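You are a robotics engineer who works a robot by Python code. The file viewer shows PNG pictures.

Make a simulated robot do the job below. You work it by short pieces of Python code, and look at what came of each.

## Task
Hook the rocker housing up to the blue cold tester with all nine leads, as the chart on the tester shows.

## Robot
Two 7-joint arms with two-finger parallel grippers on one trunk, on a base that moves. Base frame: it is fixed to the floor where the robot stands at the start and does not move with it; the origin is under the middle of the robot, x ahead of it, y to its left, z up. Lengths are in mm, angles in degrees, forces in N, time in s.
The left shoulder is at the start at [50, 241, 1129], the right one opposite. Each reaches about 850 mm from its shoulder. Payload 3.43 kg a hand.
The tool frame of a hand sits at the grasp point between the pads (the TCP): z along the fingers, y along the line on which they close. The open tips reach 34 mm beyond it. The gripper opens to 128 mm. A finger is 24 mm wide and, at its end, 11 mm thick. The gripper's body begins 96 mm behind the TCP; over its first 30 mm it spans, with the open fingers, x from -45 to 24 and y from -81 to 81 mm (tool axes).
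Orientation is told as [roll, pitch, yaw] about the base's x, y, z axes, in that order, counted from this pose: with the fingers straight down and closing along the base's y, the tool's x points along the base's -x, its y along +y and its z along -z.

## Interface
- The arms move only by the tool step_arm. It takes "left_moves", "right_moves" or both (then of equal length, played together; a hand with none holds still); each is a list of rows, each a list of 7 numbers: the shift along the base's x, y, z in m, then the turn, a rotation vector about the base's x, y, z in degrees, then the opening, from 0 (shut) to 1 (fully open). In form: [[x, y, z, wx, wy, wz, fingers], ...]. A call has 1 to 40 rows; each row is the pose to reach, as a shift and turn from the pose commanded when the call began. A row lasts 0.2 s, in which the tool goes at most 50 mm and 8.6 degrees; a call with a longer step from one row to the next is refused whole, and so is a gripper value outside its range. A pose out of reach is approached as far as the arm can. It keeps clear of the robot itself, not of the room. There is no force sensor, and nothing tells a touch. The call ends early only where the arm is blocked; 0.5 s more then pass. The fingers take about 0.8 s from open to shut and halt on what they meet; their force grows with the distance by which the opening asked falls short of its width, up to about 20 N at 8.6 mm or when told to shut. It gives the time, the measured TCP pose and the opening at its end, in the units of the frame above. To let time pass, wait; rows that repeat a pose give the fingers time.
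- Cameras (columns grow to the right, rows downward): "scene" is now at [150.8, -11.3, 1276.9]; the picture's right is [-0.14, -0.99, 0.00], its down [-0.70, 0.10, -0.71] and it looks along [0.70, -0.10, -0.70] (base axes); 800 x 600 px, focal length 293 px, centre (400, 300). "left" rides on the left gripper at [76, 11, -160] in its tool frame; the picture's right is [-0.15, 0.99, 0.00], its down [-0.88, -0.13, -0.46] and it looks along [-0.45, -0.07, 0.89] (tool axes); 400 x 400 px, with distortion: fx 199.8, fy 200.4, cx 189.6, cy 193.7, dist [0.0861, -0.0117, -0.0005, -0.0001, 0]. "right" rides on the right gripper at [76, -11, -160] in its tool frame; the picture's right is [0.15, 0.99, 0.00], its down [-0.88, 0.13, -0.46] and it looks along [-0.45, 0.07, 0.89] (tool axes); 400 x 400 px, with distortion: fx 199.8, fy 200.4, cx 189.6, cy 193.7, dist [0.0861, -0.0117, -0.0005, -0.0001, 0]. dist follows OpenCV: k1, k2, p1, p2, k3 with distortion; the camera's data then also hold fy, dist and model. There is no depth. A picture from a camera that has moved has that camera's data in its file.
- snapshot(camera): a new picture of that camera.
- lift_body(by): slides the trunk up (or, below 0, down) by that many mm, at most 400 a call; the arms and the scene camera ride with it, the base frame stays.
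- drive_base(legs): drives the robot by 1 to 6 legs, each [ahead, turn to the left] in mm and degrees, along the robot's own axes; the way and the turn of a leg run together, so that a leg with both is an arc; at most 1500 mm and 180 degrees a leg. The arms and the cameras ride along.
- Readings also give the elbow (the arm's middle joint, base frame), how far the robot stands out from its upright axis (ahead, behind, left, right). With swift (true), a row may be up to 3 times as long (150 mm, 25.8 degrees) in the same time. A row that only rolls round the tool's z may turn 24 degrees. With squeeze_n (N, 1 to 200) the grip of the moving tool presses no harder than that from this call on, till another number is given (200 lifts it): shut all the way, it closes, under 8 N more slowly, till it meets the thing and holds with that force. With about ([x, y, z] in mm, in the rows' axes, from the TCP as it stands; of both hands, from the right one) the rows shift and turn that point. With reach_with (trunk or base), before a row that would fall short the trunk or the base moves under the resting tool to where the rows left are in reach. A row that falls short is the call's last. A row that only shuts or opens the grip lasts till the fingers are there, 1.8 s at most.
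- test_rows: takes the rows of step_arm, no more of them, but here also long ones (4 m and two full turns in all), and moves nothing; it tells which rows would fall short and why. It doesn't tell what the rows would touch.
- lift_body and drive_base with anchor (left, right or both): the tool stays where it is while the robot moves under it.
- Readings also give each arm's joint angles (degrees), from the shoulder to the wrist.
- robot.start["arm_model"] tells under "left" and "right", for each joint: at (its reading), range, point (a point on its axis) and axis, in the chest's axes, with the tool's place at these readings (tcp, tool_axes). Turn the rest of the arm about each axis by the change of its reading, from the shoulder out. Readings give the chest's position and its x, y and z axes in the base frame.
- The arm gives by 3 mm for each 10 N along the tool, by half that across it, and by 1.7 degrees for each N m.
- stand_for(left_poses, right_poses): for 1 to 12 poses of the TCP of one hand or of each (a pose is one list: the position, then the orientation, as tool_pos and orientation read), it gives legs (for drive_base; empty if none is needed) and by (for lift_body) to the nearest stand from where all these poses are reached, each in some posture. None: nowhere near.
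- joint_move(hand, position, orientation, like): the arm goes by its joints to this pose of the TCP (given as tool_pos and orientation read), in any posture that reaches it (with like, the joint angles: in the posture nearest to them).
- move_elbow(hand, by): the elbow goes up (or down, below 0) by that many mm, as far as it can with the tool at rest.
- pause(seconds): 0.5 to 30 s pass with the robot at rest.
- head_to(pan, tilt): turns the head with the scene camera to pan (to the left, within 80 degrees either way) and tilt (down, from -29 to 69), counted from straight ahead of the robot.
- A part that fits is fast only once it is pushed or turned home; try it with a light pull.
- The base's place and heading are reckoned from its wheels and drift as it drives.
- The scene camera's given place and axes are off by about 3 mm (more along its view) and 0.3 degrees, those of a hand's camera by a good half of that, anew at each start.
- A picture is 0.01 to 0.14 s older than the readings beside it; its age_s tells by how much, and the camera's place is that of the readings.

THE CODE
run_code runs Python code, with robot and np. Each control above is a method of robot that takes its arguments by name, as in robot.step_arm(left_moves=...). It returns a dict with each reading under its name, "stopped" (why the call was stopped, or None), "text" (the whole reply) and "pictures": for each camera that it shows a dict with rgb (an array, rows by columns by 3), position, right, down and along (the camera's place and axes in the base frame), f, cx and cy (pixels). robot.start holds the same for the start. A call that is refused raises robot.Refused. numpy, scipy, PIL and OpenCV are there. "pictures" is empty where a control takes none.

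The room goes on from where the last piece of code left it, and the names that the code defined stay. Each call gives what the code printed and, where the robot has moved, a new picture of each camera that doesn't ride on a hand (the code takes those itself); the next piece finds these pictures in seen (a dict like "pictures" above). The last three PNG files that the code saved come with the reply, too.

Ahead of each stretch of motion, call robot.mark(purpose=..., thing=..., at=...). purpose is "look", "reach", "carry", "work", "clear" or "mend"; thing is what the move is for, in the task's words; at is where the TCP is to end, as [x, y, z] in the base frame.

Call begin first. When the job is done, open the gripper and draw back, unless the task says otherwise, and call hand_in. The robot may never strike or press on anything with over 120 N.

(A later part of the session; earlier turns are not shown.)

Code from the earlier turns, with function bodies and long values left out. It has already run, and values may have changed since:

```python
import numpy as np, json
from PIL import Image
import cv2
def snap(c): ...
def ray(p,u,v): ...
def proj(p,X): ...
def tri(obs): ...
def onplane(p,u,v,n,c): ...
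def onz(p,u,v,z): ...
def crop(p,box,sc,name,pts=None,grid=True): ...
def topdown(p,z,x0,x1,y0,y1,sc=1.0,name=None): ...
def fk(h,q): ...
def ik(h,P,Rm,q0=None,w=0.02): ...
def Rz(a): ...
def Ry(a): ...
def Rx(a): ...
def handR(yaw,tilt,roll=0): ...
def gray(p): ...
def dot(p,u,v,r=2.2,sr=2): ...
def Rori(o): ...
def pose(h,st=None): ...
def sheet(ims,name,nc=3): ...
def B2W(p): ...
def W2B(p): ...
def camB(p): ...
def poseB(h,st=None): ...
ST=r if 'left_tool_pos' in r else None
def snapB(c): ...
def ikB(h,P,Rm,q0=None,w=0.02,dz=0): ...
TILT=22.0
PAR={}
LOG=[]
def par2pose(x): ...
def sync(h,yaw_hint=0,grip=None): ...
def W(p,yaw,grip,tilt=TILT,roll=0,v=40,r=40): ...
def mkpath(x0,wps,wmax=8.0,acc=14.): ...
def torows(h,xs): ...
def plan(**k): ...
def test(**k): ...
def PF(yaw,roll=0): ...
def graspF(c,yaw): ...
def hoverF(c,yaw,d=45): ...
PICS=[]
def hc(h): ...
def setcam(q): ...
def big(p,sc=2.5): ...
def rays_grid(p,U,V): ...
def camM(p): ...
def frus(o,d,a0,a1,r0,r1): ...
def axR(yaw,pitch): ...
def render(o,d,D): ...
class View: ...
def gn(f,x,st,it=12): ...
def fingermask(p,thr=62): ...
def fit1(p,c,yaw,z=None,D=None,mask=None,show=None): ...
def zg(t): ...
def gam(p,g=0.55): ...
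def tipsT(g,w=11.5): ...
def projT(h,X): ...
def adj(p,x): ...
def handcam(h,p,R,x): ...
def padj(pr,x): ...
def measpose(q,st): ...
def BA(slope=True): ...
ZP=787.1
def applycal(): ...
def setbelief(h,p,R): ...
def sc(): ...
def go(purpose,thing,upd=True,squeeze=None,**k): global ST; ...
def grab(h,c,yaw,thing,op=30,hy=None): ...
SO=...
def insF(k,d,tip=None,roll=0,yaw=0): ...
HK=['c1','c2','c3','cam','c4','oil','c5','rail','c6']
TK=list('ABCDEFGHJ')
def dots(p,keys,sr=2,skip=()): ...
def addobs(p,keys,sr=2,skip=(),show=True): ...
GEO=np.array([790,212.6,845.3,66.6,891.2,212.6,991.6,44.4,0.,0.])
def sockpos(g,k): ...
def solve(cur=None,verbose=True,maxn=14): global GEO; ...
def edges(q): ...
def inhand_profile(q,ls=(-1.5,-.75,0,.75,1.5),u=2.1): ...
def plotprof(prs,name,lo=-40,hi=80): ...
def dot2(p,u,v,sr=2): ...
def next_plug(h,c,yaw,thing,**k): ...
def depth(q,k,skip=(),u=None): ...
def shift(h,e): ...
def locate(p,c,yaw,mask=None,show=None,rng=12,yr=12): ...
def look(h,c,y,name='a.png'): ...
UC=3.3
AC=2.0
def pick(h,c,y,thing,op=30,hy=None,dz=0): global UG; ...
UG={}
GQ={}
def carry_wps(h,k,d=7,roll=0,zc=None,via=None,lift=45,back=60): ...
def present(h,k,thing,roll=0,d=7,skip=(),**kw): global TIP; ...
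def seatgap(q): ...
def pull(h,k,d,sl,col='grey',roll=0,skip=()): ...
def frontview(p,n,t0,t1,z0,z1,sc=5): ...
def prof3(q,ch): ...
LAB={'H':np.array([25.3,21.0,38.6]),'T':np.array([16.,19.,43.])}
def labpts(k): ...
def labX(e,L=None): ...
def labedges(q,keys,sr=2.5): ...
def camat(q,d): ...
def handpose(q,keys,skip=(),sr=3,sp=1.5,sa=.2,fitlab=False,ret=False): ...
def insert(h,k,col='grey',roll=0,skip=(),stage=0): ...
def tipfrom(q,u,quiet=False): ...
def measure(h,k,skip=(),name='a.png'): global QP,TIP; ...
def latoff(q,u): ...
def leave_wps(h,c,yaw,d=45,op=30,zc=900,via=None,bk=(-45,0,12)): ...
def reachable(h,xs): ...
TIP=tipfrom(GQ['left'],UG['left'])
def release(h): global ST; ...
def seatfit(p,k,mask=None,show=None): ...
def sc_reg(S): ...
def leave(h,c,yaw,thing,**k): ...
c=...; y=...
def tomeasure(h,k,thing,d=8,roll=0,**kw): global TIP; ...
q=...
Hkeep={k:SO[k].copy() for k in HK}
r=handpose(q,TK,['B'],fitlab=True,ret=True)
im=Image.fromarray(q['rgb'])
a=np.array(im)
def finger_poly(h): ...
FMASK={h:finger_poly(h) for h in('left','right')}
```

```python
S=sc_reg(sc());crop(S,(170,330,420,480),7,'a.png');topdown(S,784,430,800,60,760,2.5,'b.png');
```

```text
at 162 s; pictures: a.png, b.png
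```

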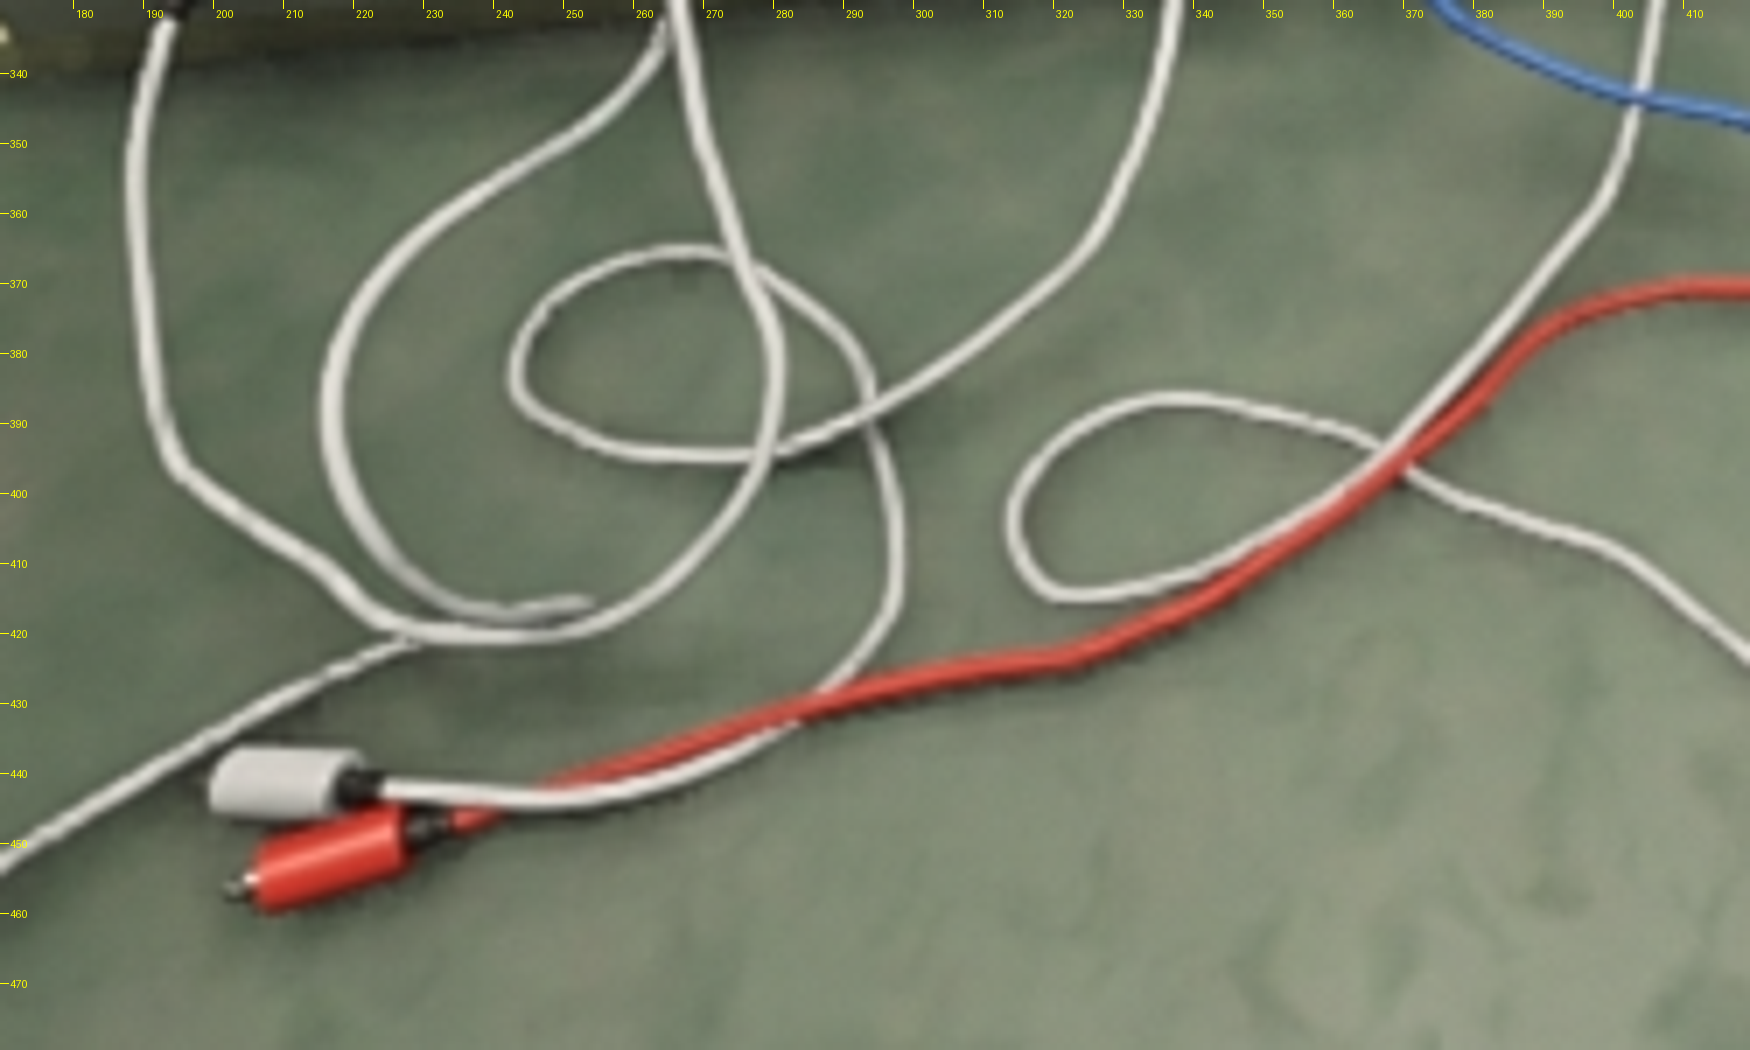

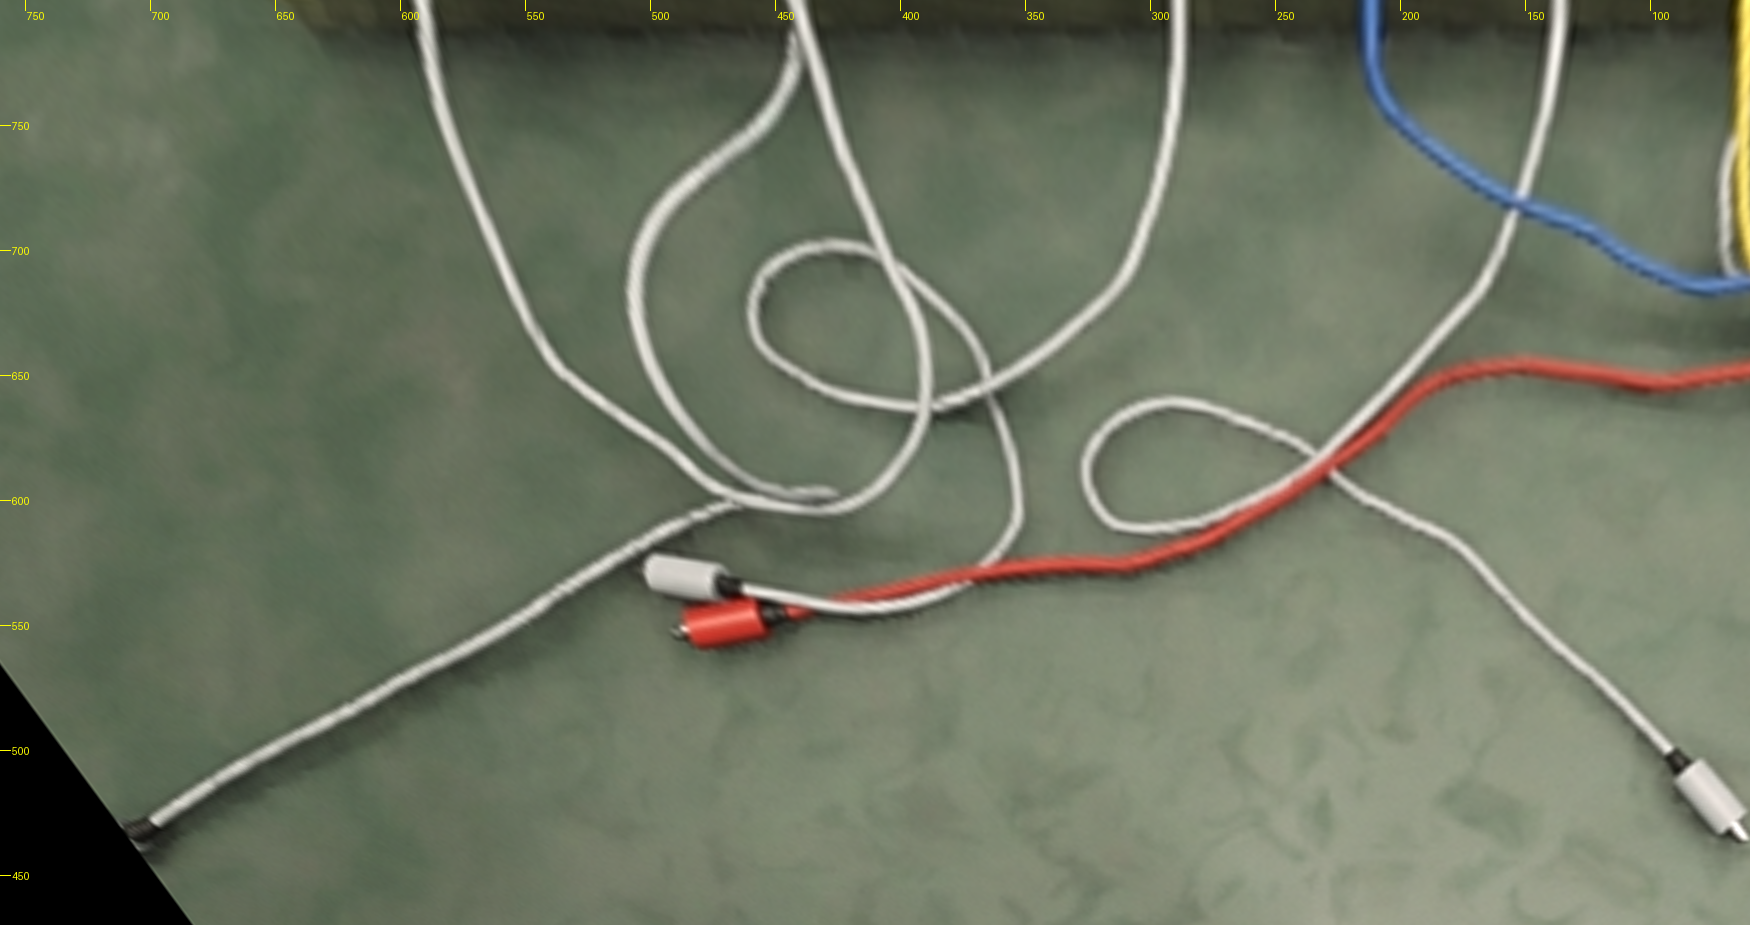

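```python
c=np.array([456,719,ZP]);y=117
if leave('left',c,y,'CYL 2 lead free plug',d=50,via=[620,560,985]): c,y=look('left',c,y)
```

```text
left 19 rows F [465.4 700.5 830.2 117.   22.    0.   30. ] err [-0.5 -2.  -0.3] [-0.1 -1.3 -0.7] [-0.1  0.  -0.3] grip 29.9 q [  99.   92. -109.  129.   74. -102.  154.] cz 1126.9
 plug left [460.4 716.1 787.1] 119.3 e 2.9
 plug scene [459.2 715.1 787.1] 123.2 e 5.3
at 167 s; pictures: scene, a.png
```

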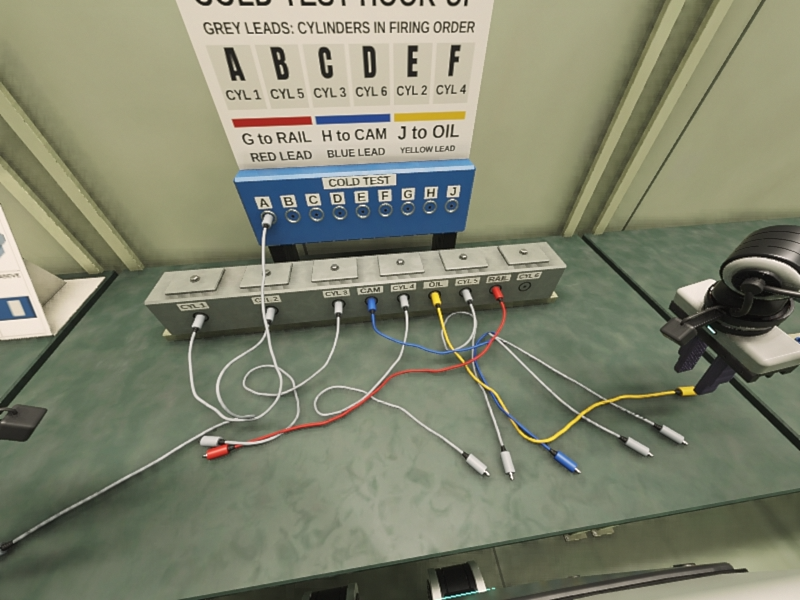

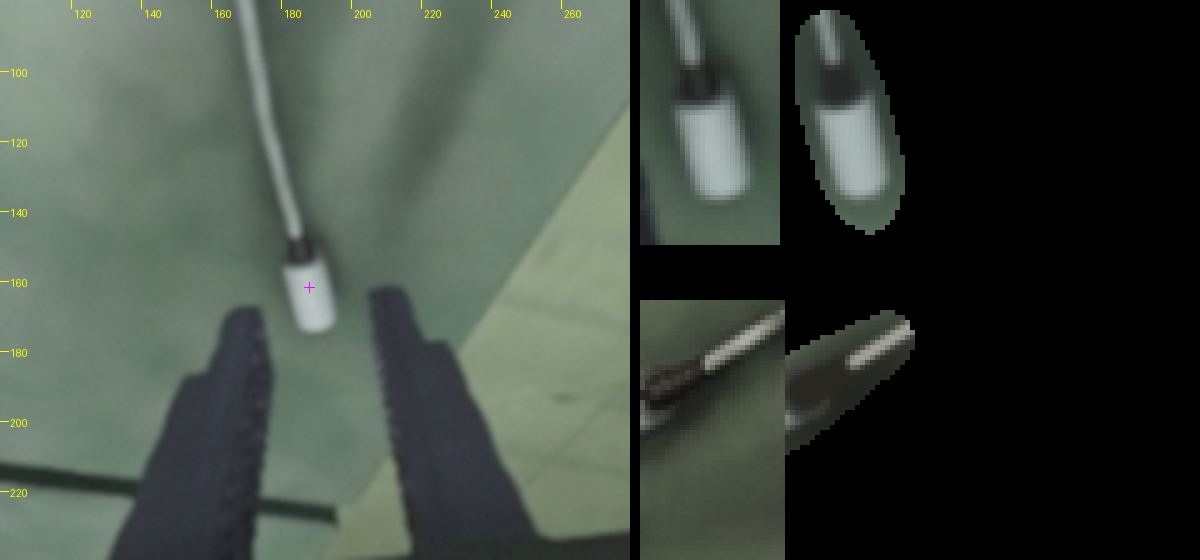

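```python
if pick('left',c,y,'CYL 2 lead free plug',op=28):
    if tomeasure('left','E','grey lead plug from CYL 2 to tester socket E',d=8,lift=110,via=[[640,520,1020]],roll=-10,back=45): measure('left','E',skip=['D','F'])
```

```text
left 6 rows F [461.4 714.4 783.8 119.3  22.    0.    0. ] err [1.4 1.8 1. ] [1.3 3.2 1.1] [-0.   0.3 -0.1] grip 13.8 q [  93.   92. -113.  124.   69.  -94.  154.] cz 1126.9
  edges -21.58 22.54 front from 13.4 14.66
  u 2.42 front planned 14.9 seen 14.03 -> u 2.16
left 26 rows F [853.5 211.7 992.3   0.   22.  -10.    0. ] err [-0.4  1.4 -0.3] [-0.4  1.  -1.1] [-0.1  0.1  0.1] grip 13.8 q [103.   7. -90.  59.  88. -77.  56.] cz 1125.9
  cam dev [ 0.03  0.08 -0.11 -0.04  0.08  0.24] F dev [ 0.01  0.12 -0.12] ['B', 'C', 'G', 'H'] 81 edges rms 0.17 cost 10.8 
  edges -21.63 22.75 front from 13.89 14.83
  grasp edges [-21.58  22.54] tip - socket [-8.27  1.15 -0.67]
at 175 s; pictures: scene, a.png
```

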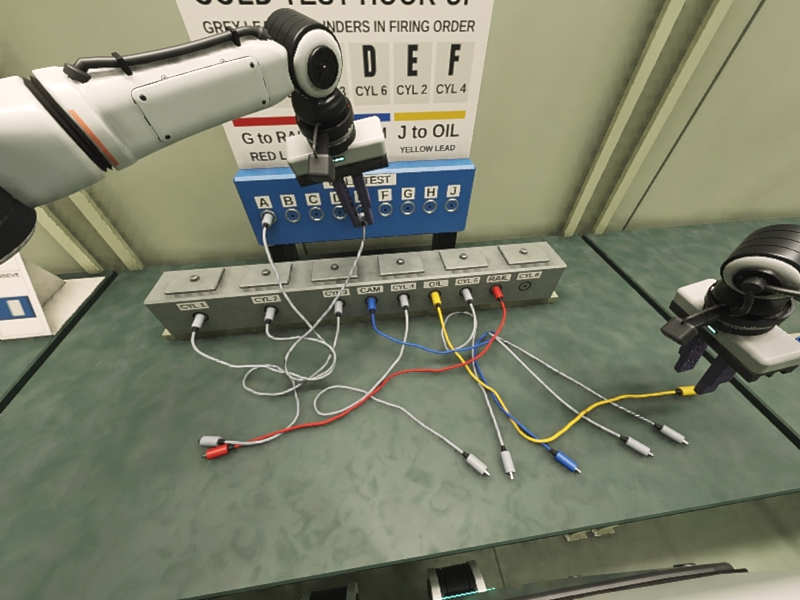

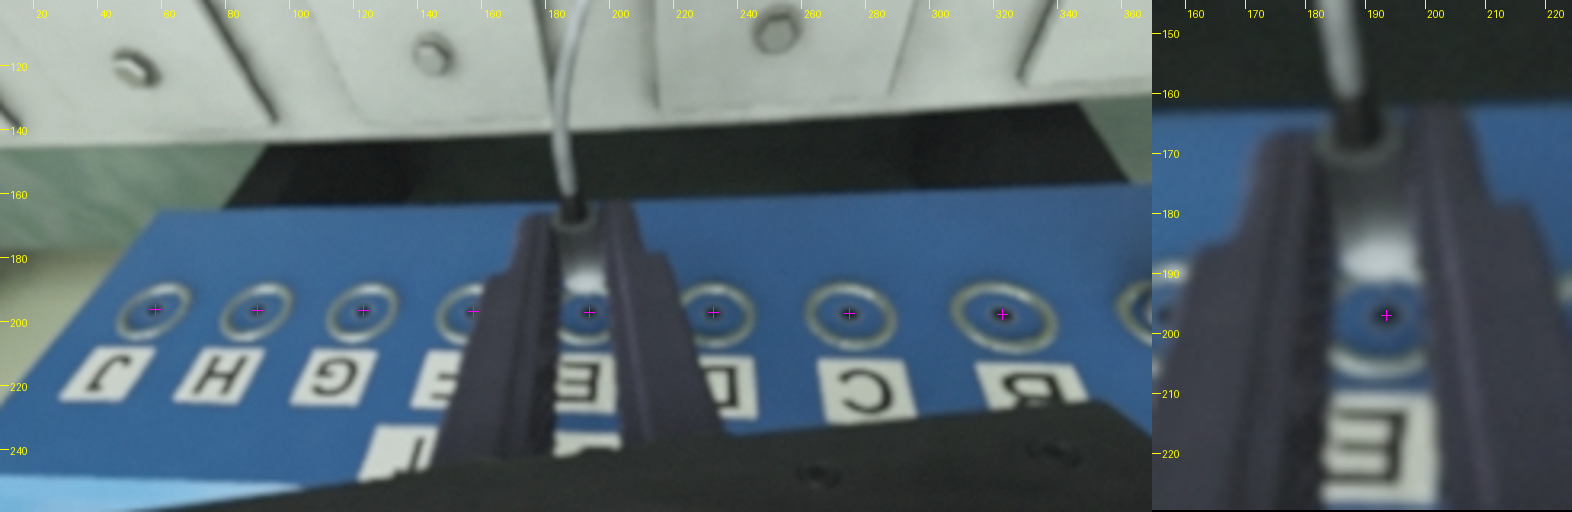

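```python
insert('left','E',roll=-10,skip=['D','F'])
```

```text
left 4 rows F [867.4 211.7 992.3   0.   22.  -10.    0. ] err [-3.3  0.4 -0.2] [-1.9 -0.7 -0.9] [ 0.   0.4 -0.3] grip 13.8 q [102.   4. -89.  53.  88. -77.  52.] cz 1125.8
  cam dev [ 0.86 -0.23  0.18  0.02  0.25  0.14] F dev [-2.74 -0.24  0.05] ['B', 'C', 'G', 'H', 'J'] 88 edges rms 0.13 cost 12.4 
  edges -21.7 22.76 front from 13.9 14.76
  => tip - socket [ 3.25 -0.3  -0.21] slip -0.03
left 3 rows F [878.4 211.7 992.3   0.   22.  -10.    0. ] err [-5.3 -0.7  1.6] [-5.5 -0.6 -0.1] [ 0.1  0.9 -0.4] grip 13.8 q [102.   2. -89.  48.  89. -78.  48.] cz 1125.9
  cam dev [-0.14 -0.22  0.31 -0.01  0.3   0.12] F dev [-6.13 -0.22  0.05] ['B', 'C', 'G', 'H'] 88 edges rms 0.19 cost 14.1 
  edges -21.57 22.63 front from 13.78 14.88
  => tip - socket [10.88 -0.32 -0.44] slip -0.03
  gap 13.58
left 2 rows F [870.4 211.7 992.3   0.   22.  -10.    0. ] err [2.3 0.4 0.7] [ 2.3 -1.3 -0.9] [-0.2 -0.4 -0.2] grip 13.8 q [102.   4. -89.  52.  88. -76.  51.] cz 1126.8
  cam dev [-0.33 -0.16 -0.37 -0.01  0.13  0.16] F dev [ 2.07 -0.28 -0.3 ] ['B', 'C', 'G', 'H', 'J'] 89 edges rms 0.17 cost 11.7 
  edges -21.58 22.64 front from 13.79 14.87
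  => tip - socket [10.94 -0.29 -0.2 ] slip -0.03
  gap 14.15
HOLDS
at 177 s; pictures: scene, a.png
```

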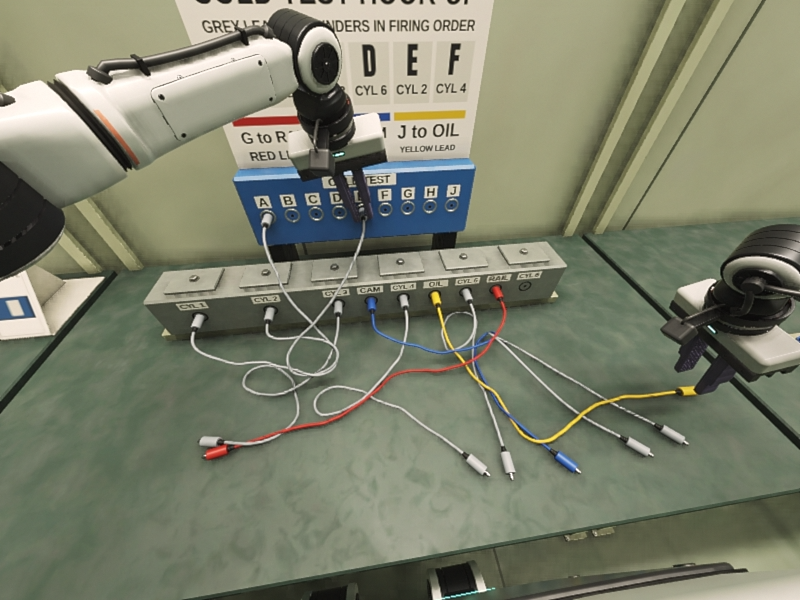

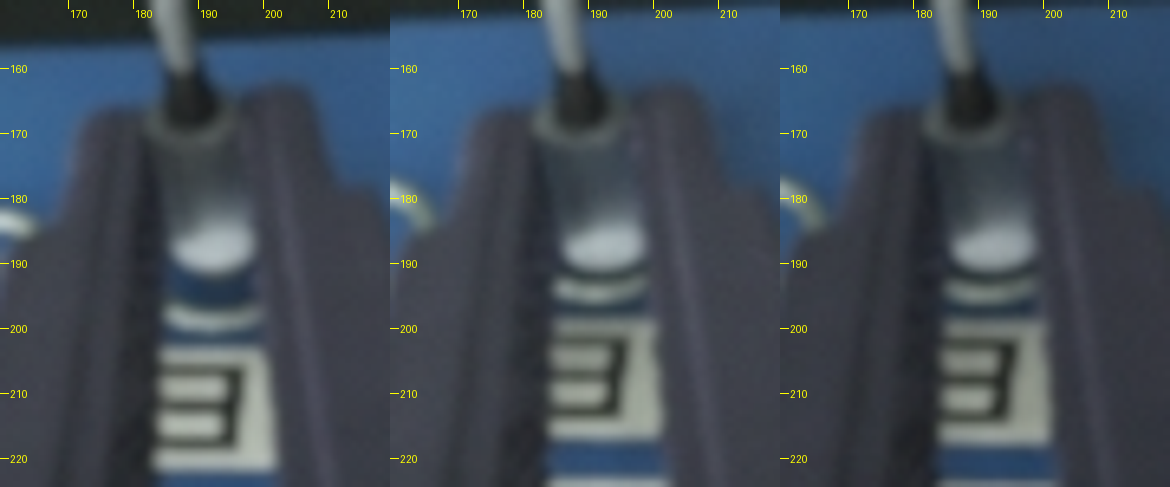

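```python
S=sc_reg(sc());c,y=locate(S,[567,482],82,rng=3,yr=5);cr,yr=locate(S,[549,467],97,rng=3,yr=5)
if leave('left',c+PF(y)@[12,0,0],y,'CYL 3 lead free plug',d=45,via=[650,370,990]):
    c,y=look('left',c,y);q=PICS[-1];cr,yr=locate(q,cr,yr,fingermask(q),rng=3,yr=5);topdown(q,787,520,610,420,530,10,'b.png')
    print(PF(y).T@(cr-c),yr-y)
```

```text
plug scene [567.5 483.1 787.1] 80.1 e 11.0
 plug scene [550.7 466.2 787.1] 94.4 e 13.5
left 15 rows F [566.3 476.4 825.5  80.1  22.    0.   30. ] err [-1.4 -1.3 -1.1] [-0.  -1.3 -1.8] [0.1 0.2 0.1] grip 29.8 q [ 101.   42. -112.  126.   81.  -94.  164.] cz 1124.0
 plug left [566.9 483.7 787.1] 78.7 e 6.4
 plug scene [568.  483.7 787.1] 79.9 e 10.1
 plug left [550.1 465.9 787.1] 94.7 e 7.9
[-20.778  12.96    0.   ] 16.08488229670148
at 182 s; pictures: scene, a.png, b.png
```

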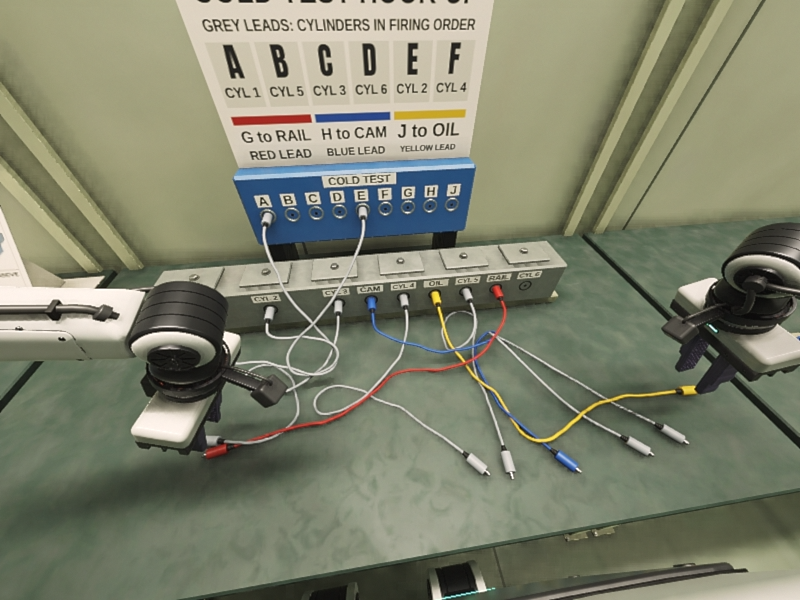

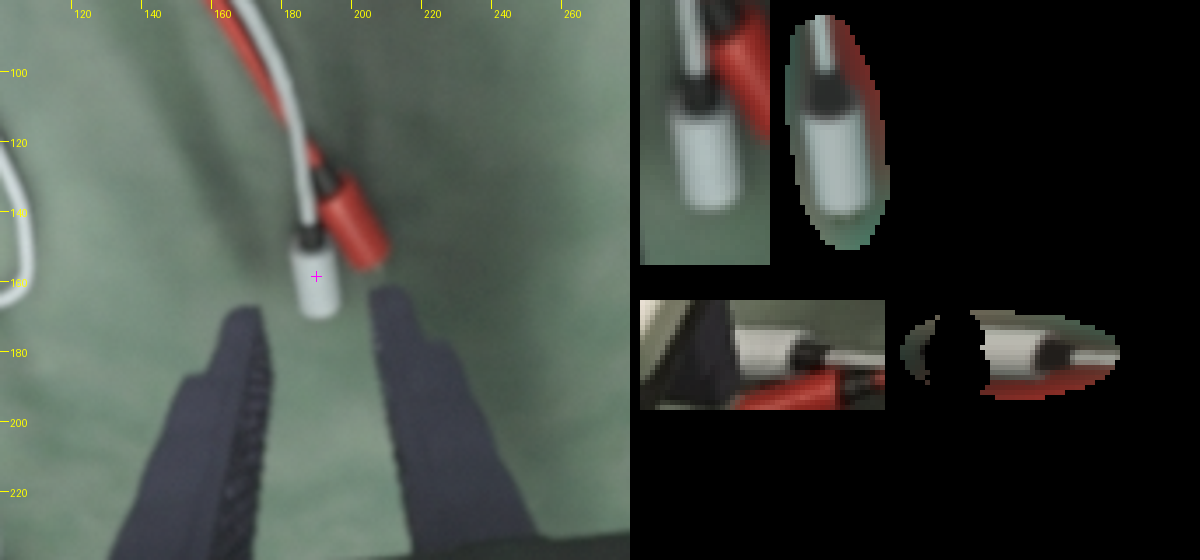

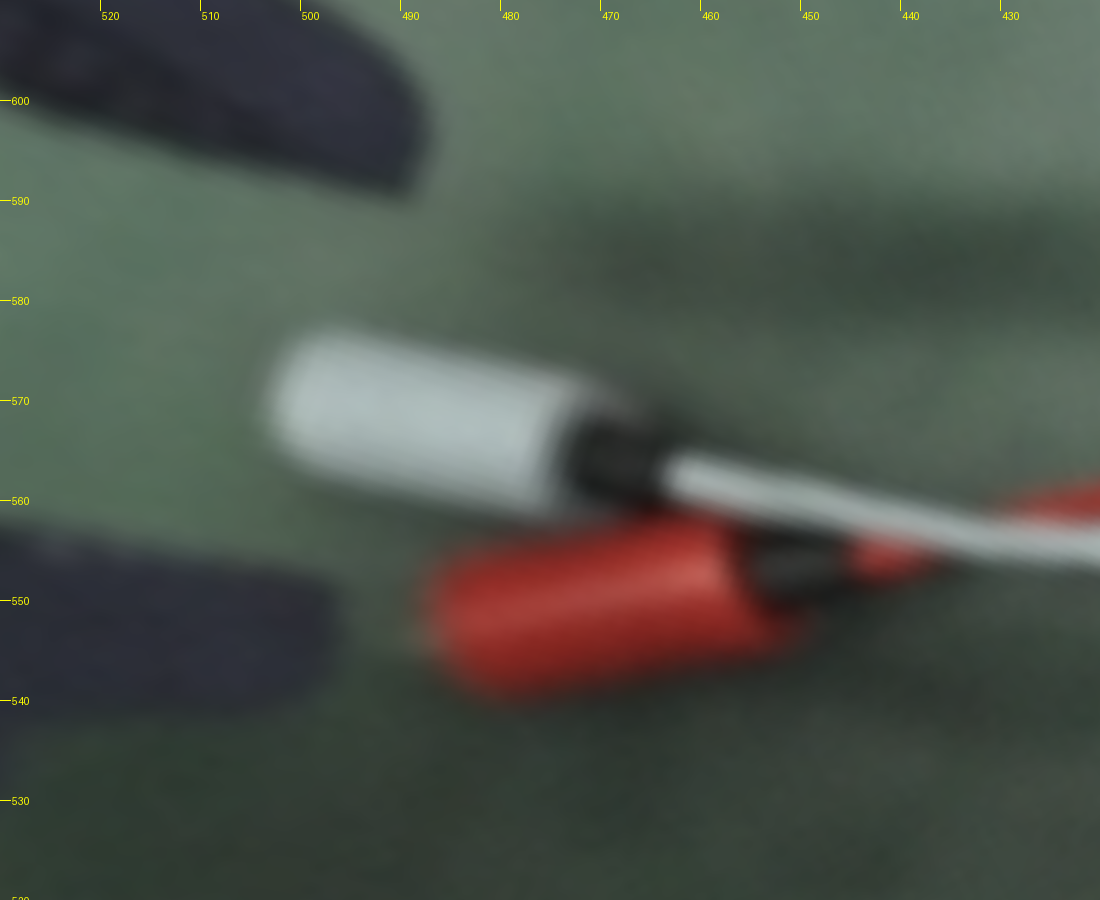

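```python
F=graspF(c,y);Pf=PF(y)
w=[W(F+Pf@[20,-2.2,16],y,22,v=15,r=6),W(F+Pf@[22,-2.2,1.8],y,22,v=6,r=3),W(F+Pf@[0,-2.0,1.2],y,22,v=5)]
if reachable('left',plan(left=w)['left']): go('reach','CYL 3 lead free plug',left=w)
q=hc('left');S=sc();sheet([crop(gam(q,.7),(140,110,250,220),7,None),crop(gam(S,.7),(170,400,280,490),7,None)],'a.png')
```

```text
left 9 rows F [568.4 481.4 785.   78.7  22.    0.   22. ] err [0.9 0.7 2.2] [0.3 0.7 0.5] [ 0.3  0.1 -0.4] grip 21.7 q [  96.   42. -116.  125.   74.  -91.  163.] cz 1129.2
at 184 s; pictures: scene, a.png
```

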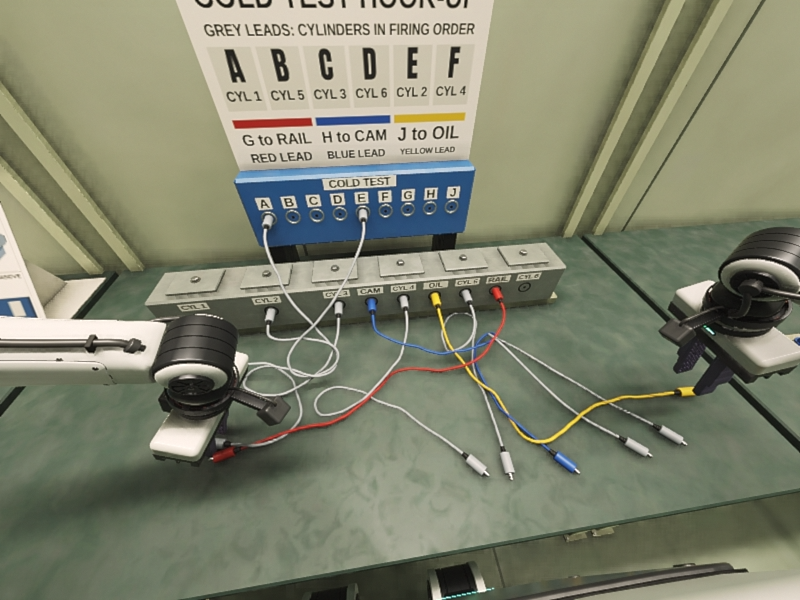

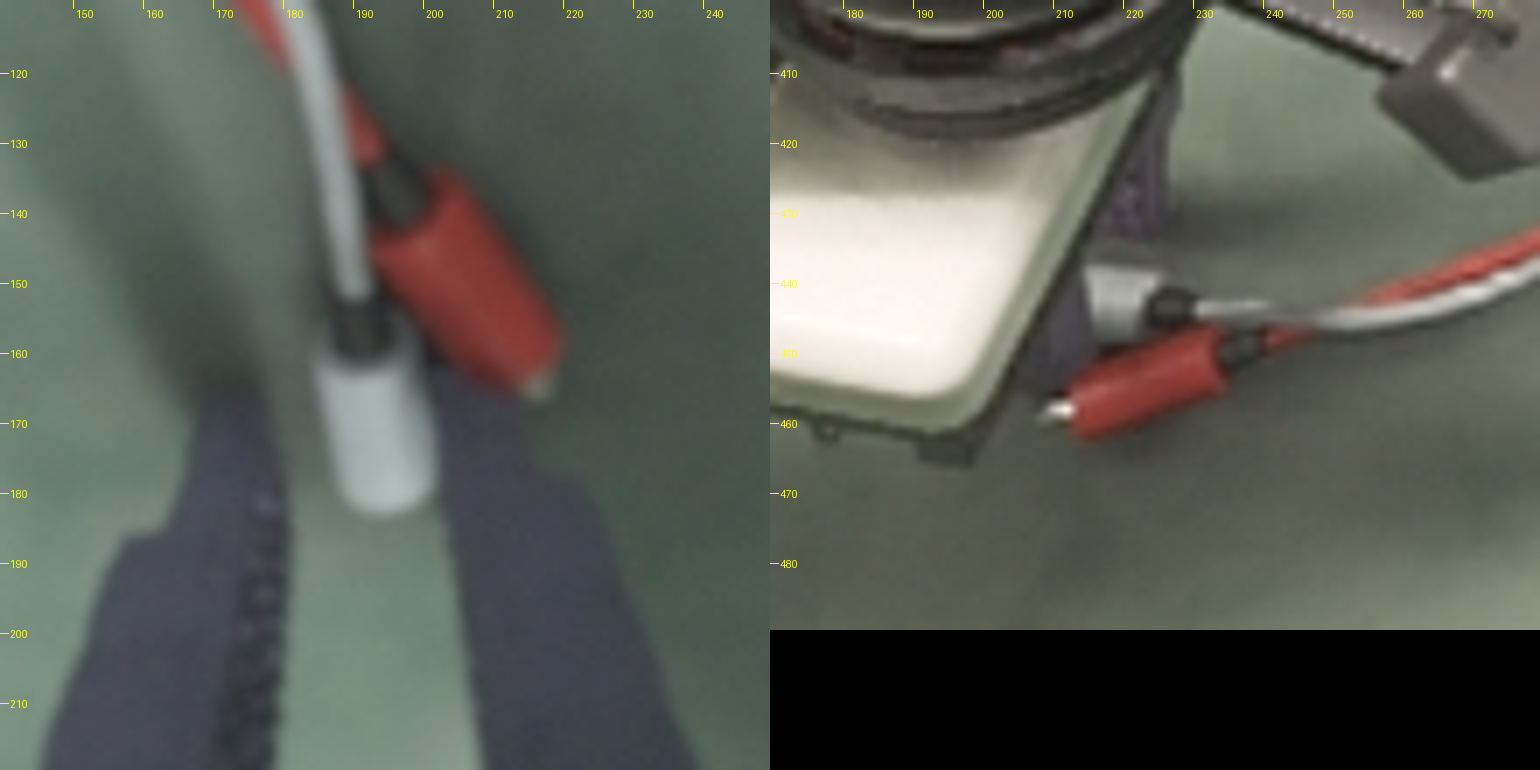

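```python
x=PAR['left'].copy();p=x[:3]+Pf@[-2,2,0];x1=np.r_[p,y,TILT,0,22];x2=x1.copy();x2[6]=0
p2=p+Pf@[6,-17,0.5];xs=mkpath(x2,[W(p2,y-4,0,v=8)]);x3=xs[-1].copy();x3[6]=21
xs=np.vstack([x1,x2,xs,x3])
if reachable('left',xs): go('mend','CYL 3 lead free plug, away from the red plug',left=xs)
q=hc('left');S=sc();sheet([crop(gam(q,.7),(140,110,250,220),7,None),crop(gam(S,.7),(170,400,280,490),7,None)],'a.png')
```

```text
left 6 rows F [584.2 482.8 786.2  74.7  22.    0.   21. ] err [-0.8 -1.1  2.8] [-0.  -0.9  0.1] [-0.2  0.1 -0.3] grip 20.8 q [  96.   42. -116.  123.   73.  -90.  157.] cz 1129.1
at 186 s; pictures: scene, a.png
```

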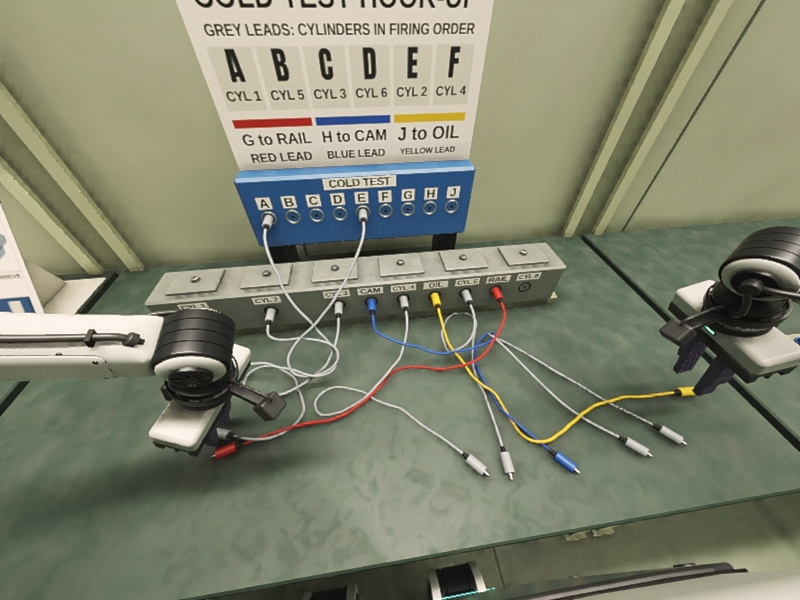

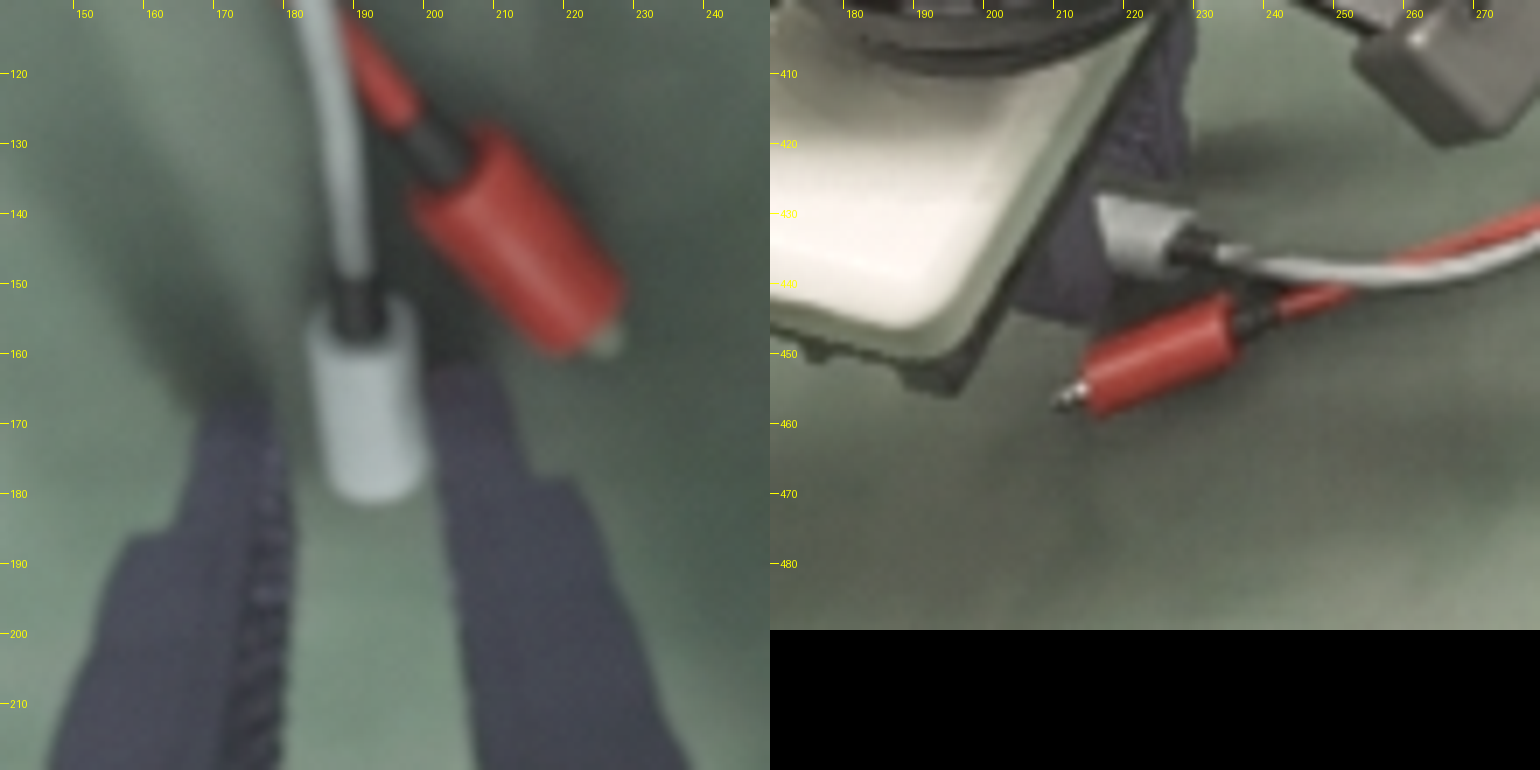

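```python
x=PAR['left'];c,y=locate(q,x[:3]+PF(x[3])@[-12,2,0],x[3],fingermask(q),rng=6,yr=4);print(PF(x[3]).T@(c-x[:3]))
def pick(h,c,y,thing,op=30,hy=None,dz=0,slide=False):
    hy=y if hy is None else hy
    F=graspF(c,hy)+[0,0,dz];xs=mkpath(PAR[h],([] if slide else [W(F-14*handR(hy,TILT)[:,2],hy,op,v=20,r=8)])+[W(F,hy,op,v=6)])
    z=xs[-1].copy();z[6]=0
    if not reachable(h,xs): return False
    ok=go('reach',thing,**{h:np.vstack([xs,z])})
    l=LOG[-1];e=PF(hy).T@((l[2]+l[3])/2)*.85;u=UC-dz-e[2];a=AC-e[0]+14.2
    q=hc(h);af=tipfrom(q,u)[0]-10;res=af-a;u2=min(u+0.3*res,3.4)
    print('  u',round(u,2),'front planned',round(a,2),'seen',round(af,2),'-> u',round(u2,2));UG[h]=u2;GQ[h]=q
    return 11<ST[h+'_grip_width']<16
ok=pick('left',c-PF(y)@[1,0,0],y,'CYL 3 lead free plug',op=20.9,slide=True,dz=.3)
q=GQ['left'];S=sc();sheet([crop(gam(q,.7),(140,110,250,220),7,None),crop(gam(S,.7),(170,400,280,490),7,None)],'a.png')
```

```text
plug left [578.1 472.5 787.1] 72.2 e 3.7
[-11.113   3.104   0.388]
left 4 rows F [577.2 469.6 784.1  72.2  22.    0.    0. ] err [0.1 0.7 0.6] [ 1.2 -0.5 -0.2] [ 0.  -0.   0.1] grip 13.9 q [  95.   40. -116.  125.   72.  -90.  158.] cz 1129.1
  edges -19.92 22.21 front from 12.63 15.96
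  u 2.83 front planned 15.92 seen 14.3 -> u 2.34
at 188 s; pictures: scene, a.png
```

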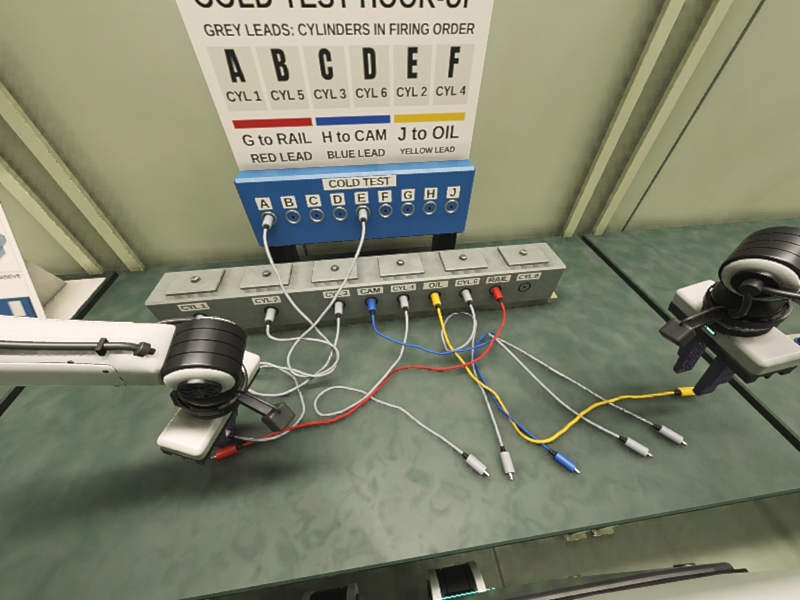

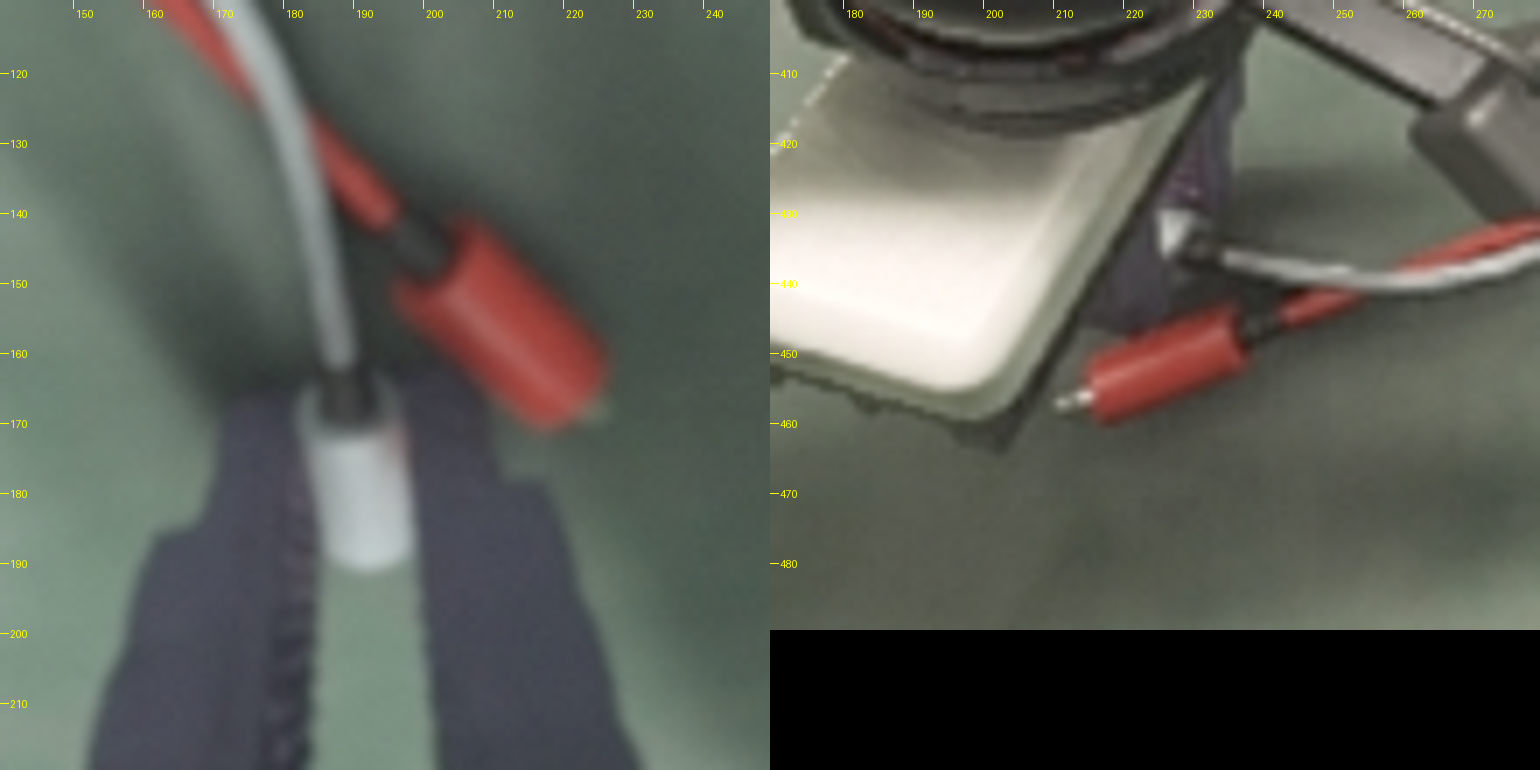

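```python
x=PAR['left'].copy();x0=x.copy();x0[6]=19;xs=mkpath(x0,[W(x[:3]+PF(x[3])@[-4.5,0,-.3],x[3],19,v=4)]);z=xs[-1].copy();z[6]=0
go('mend','CYL 3 lead free plug, grip further back',left=np.vstack([x0,xs,z]))
q=hc('left');GQ['left']=q;print(ZP-PAR['left'][2]);tipfrom(q,3.)
S=sc();sheet([crop(gam(q,.7),(140,110,250,220),7,None),crop(gam(S,.7),(170,400,280,490),7,None)],'a.png')
```

```text
left 4 rows F [576.  465.4 783.9  72.2  22.    0.    0. ] err [-0.6  0.7  0.1] [-0.6  1.2 -0.3] [-0.4  0.   0. ] grip 13.7 q [  95.   40. -115.  125.   72.  -90.  159.] cz 1129.1
3.2813193685598208
  edges -17.18 25.3 front from 15.37 18.51
at 190 s; pictures: scene, a.png
```

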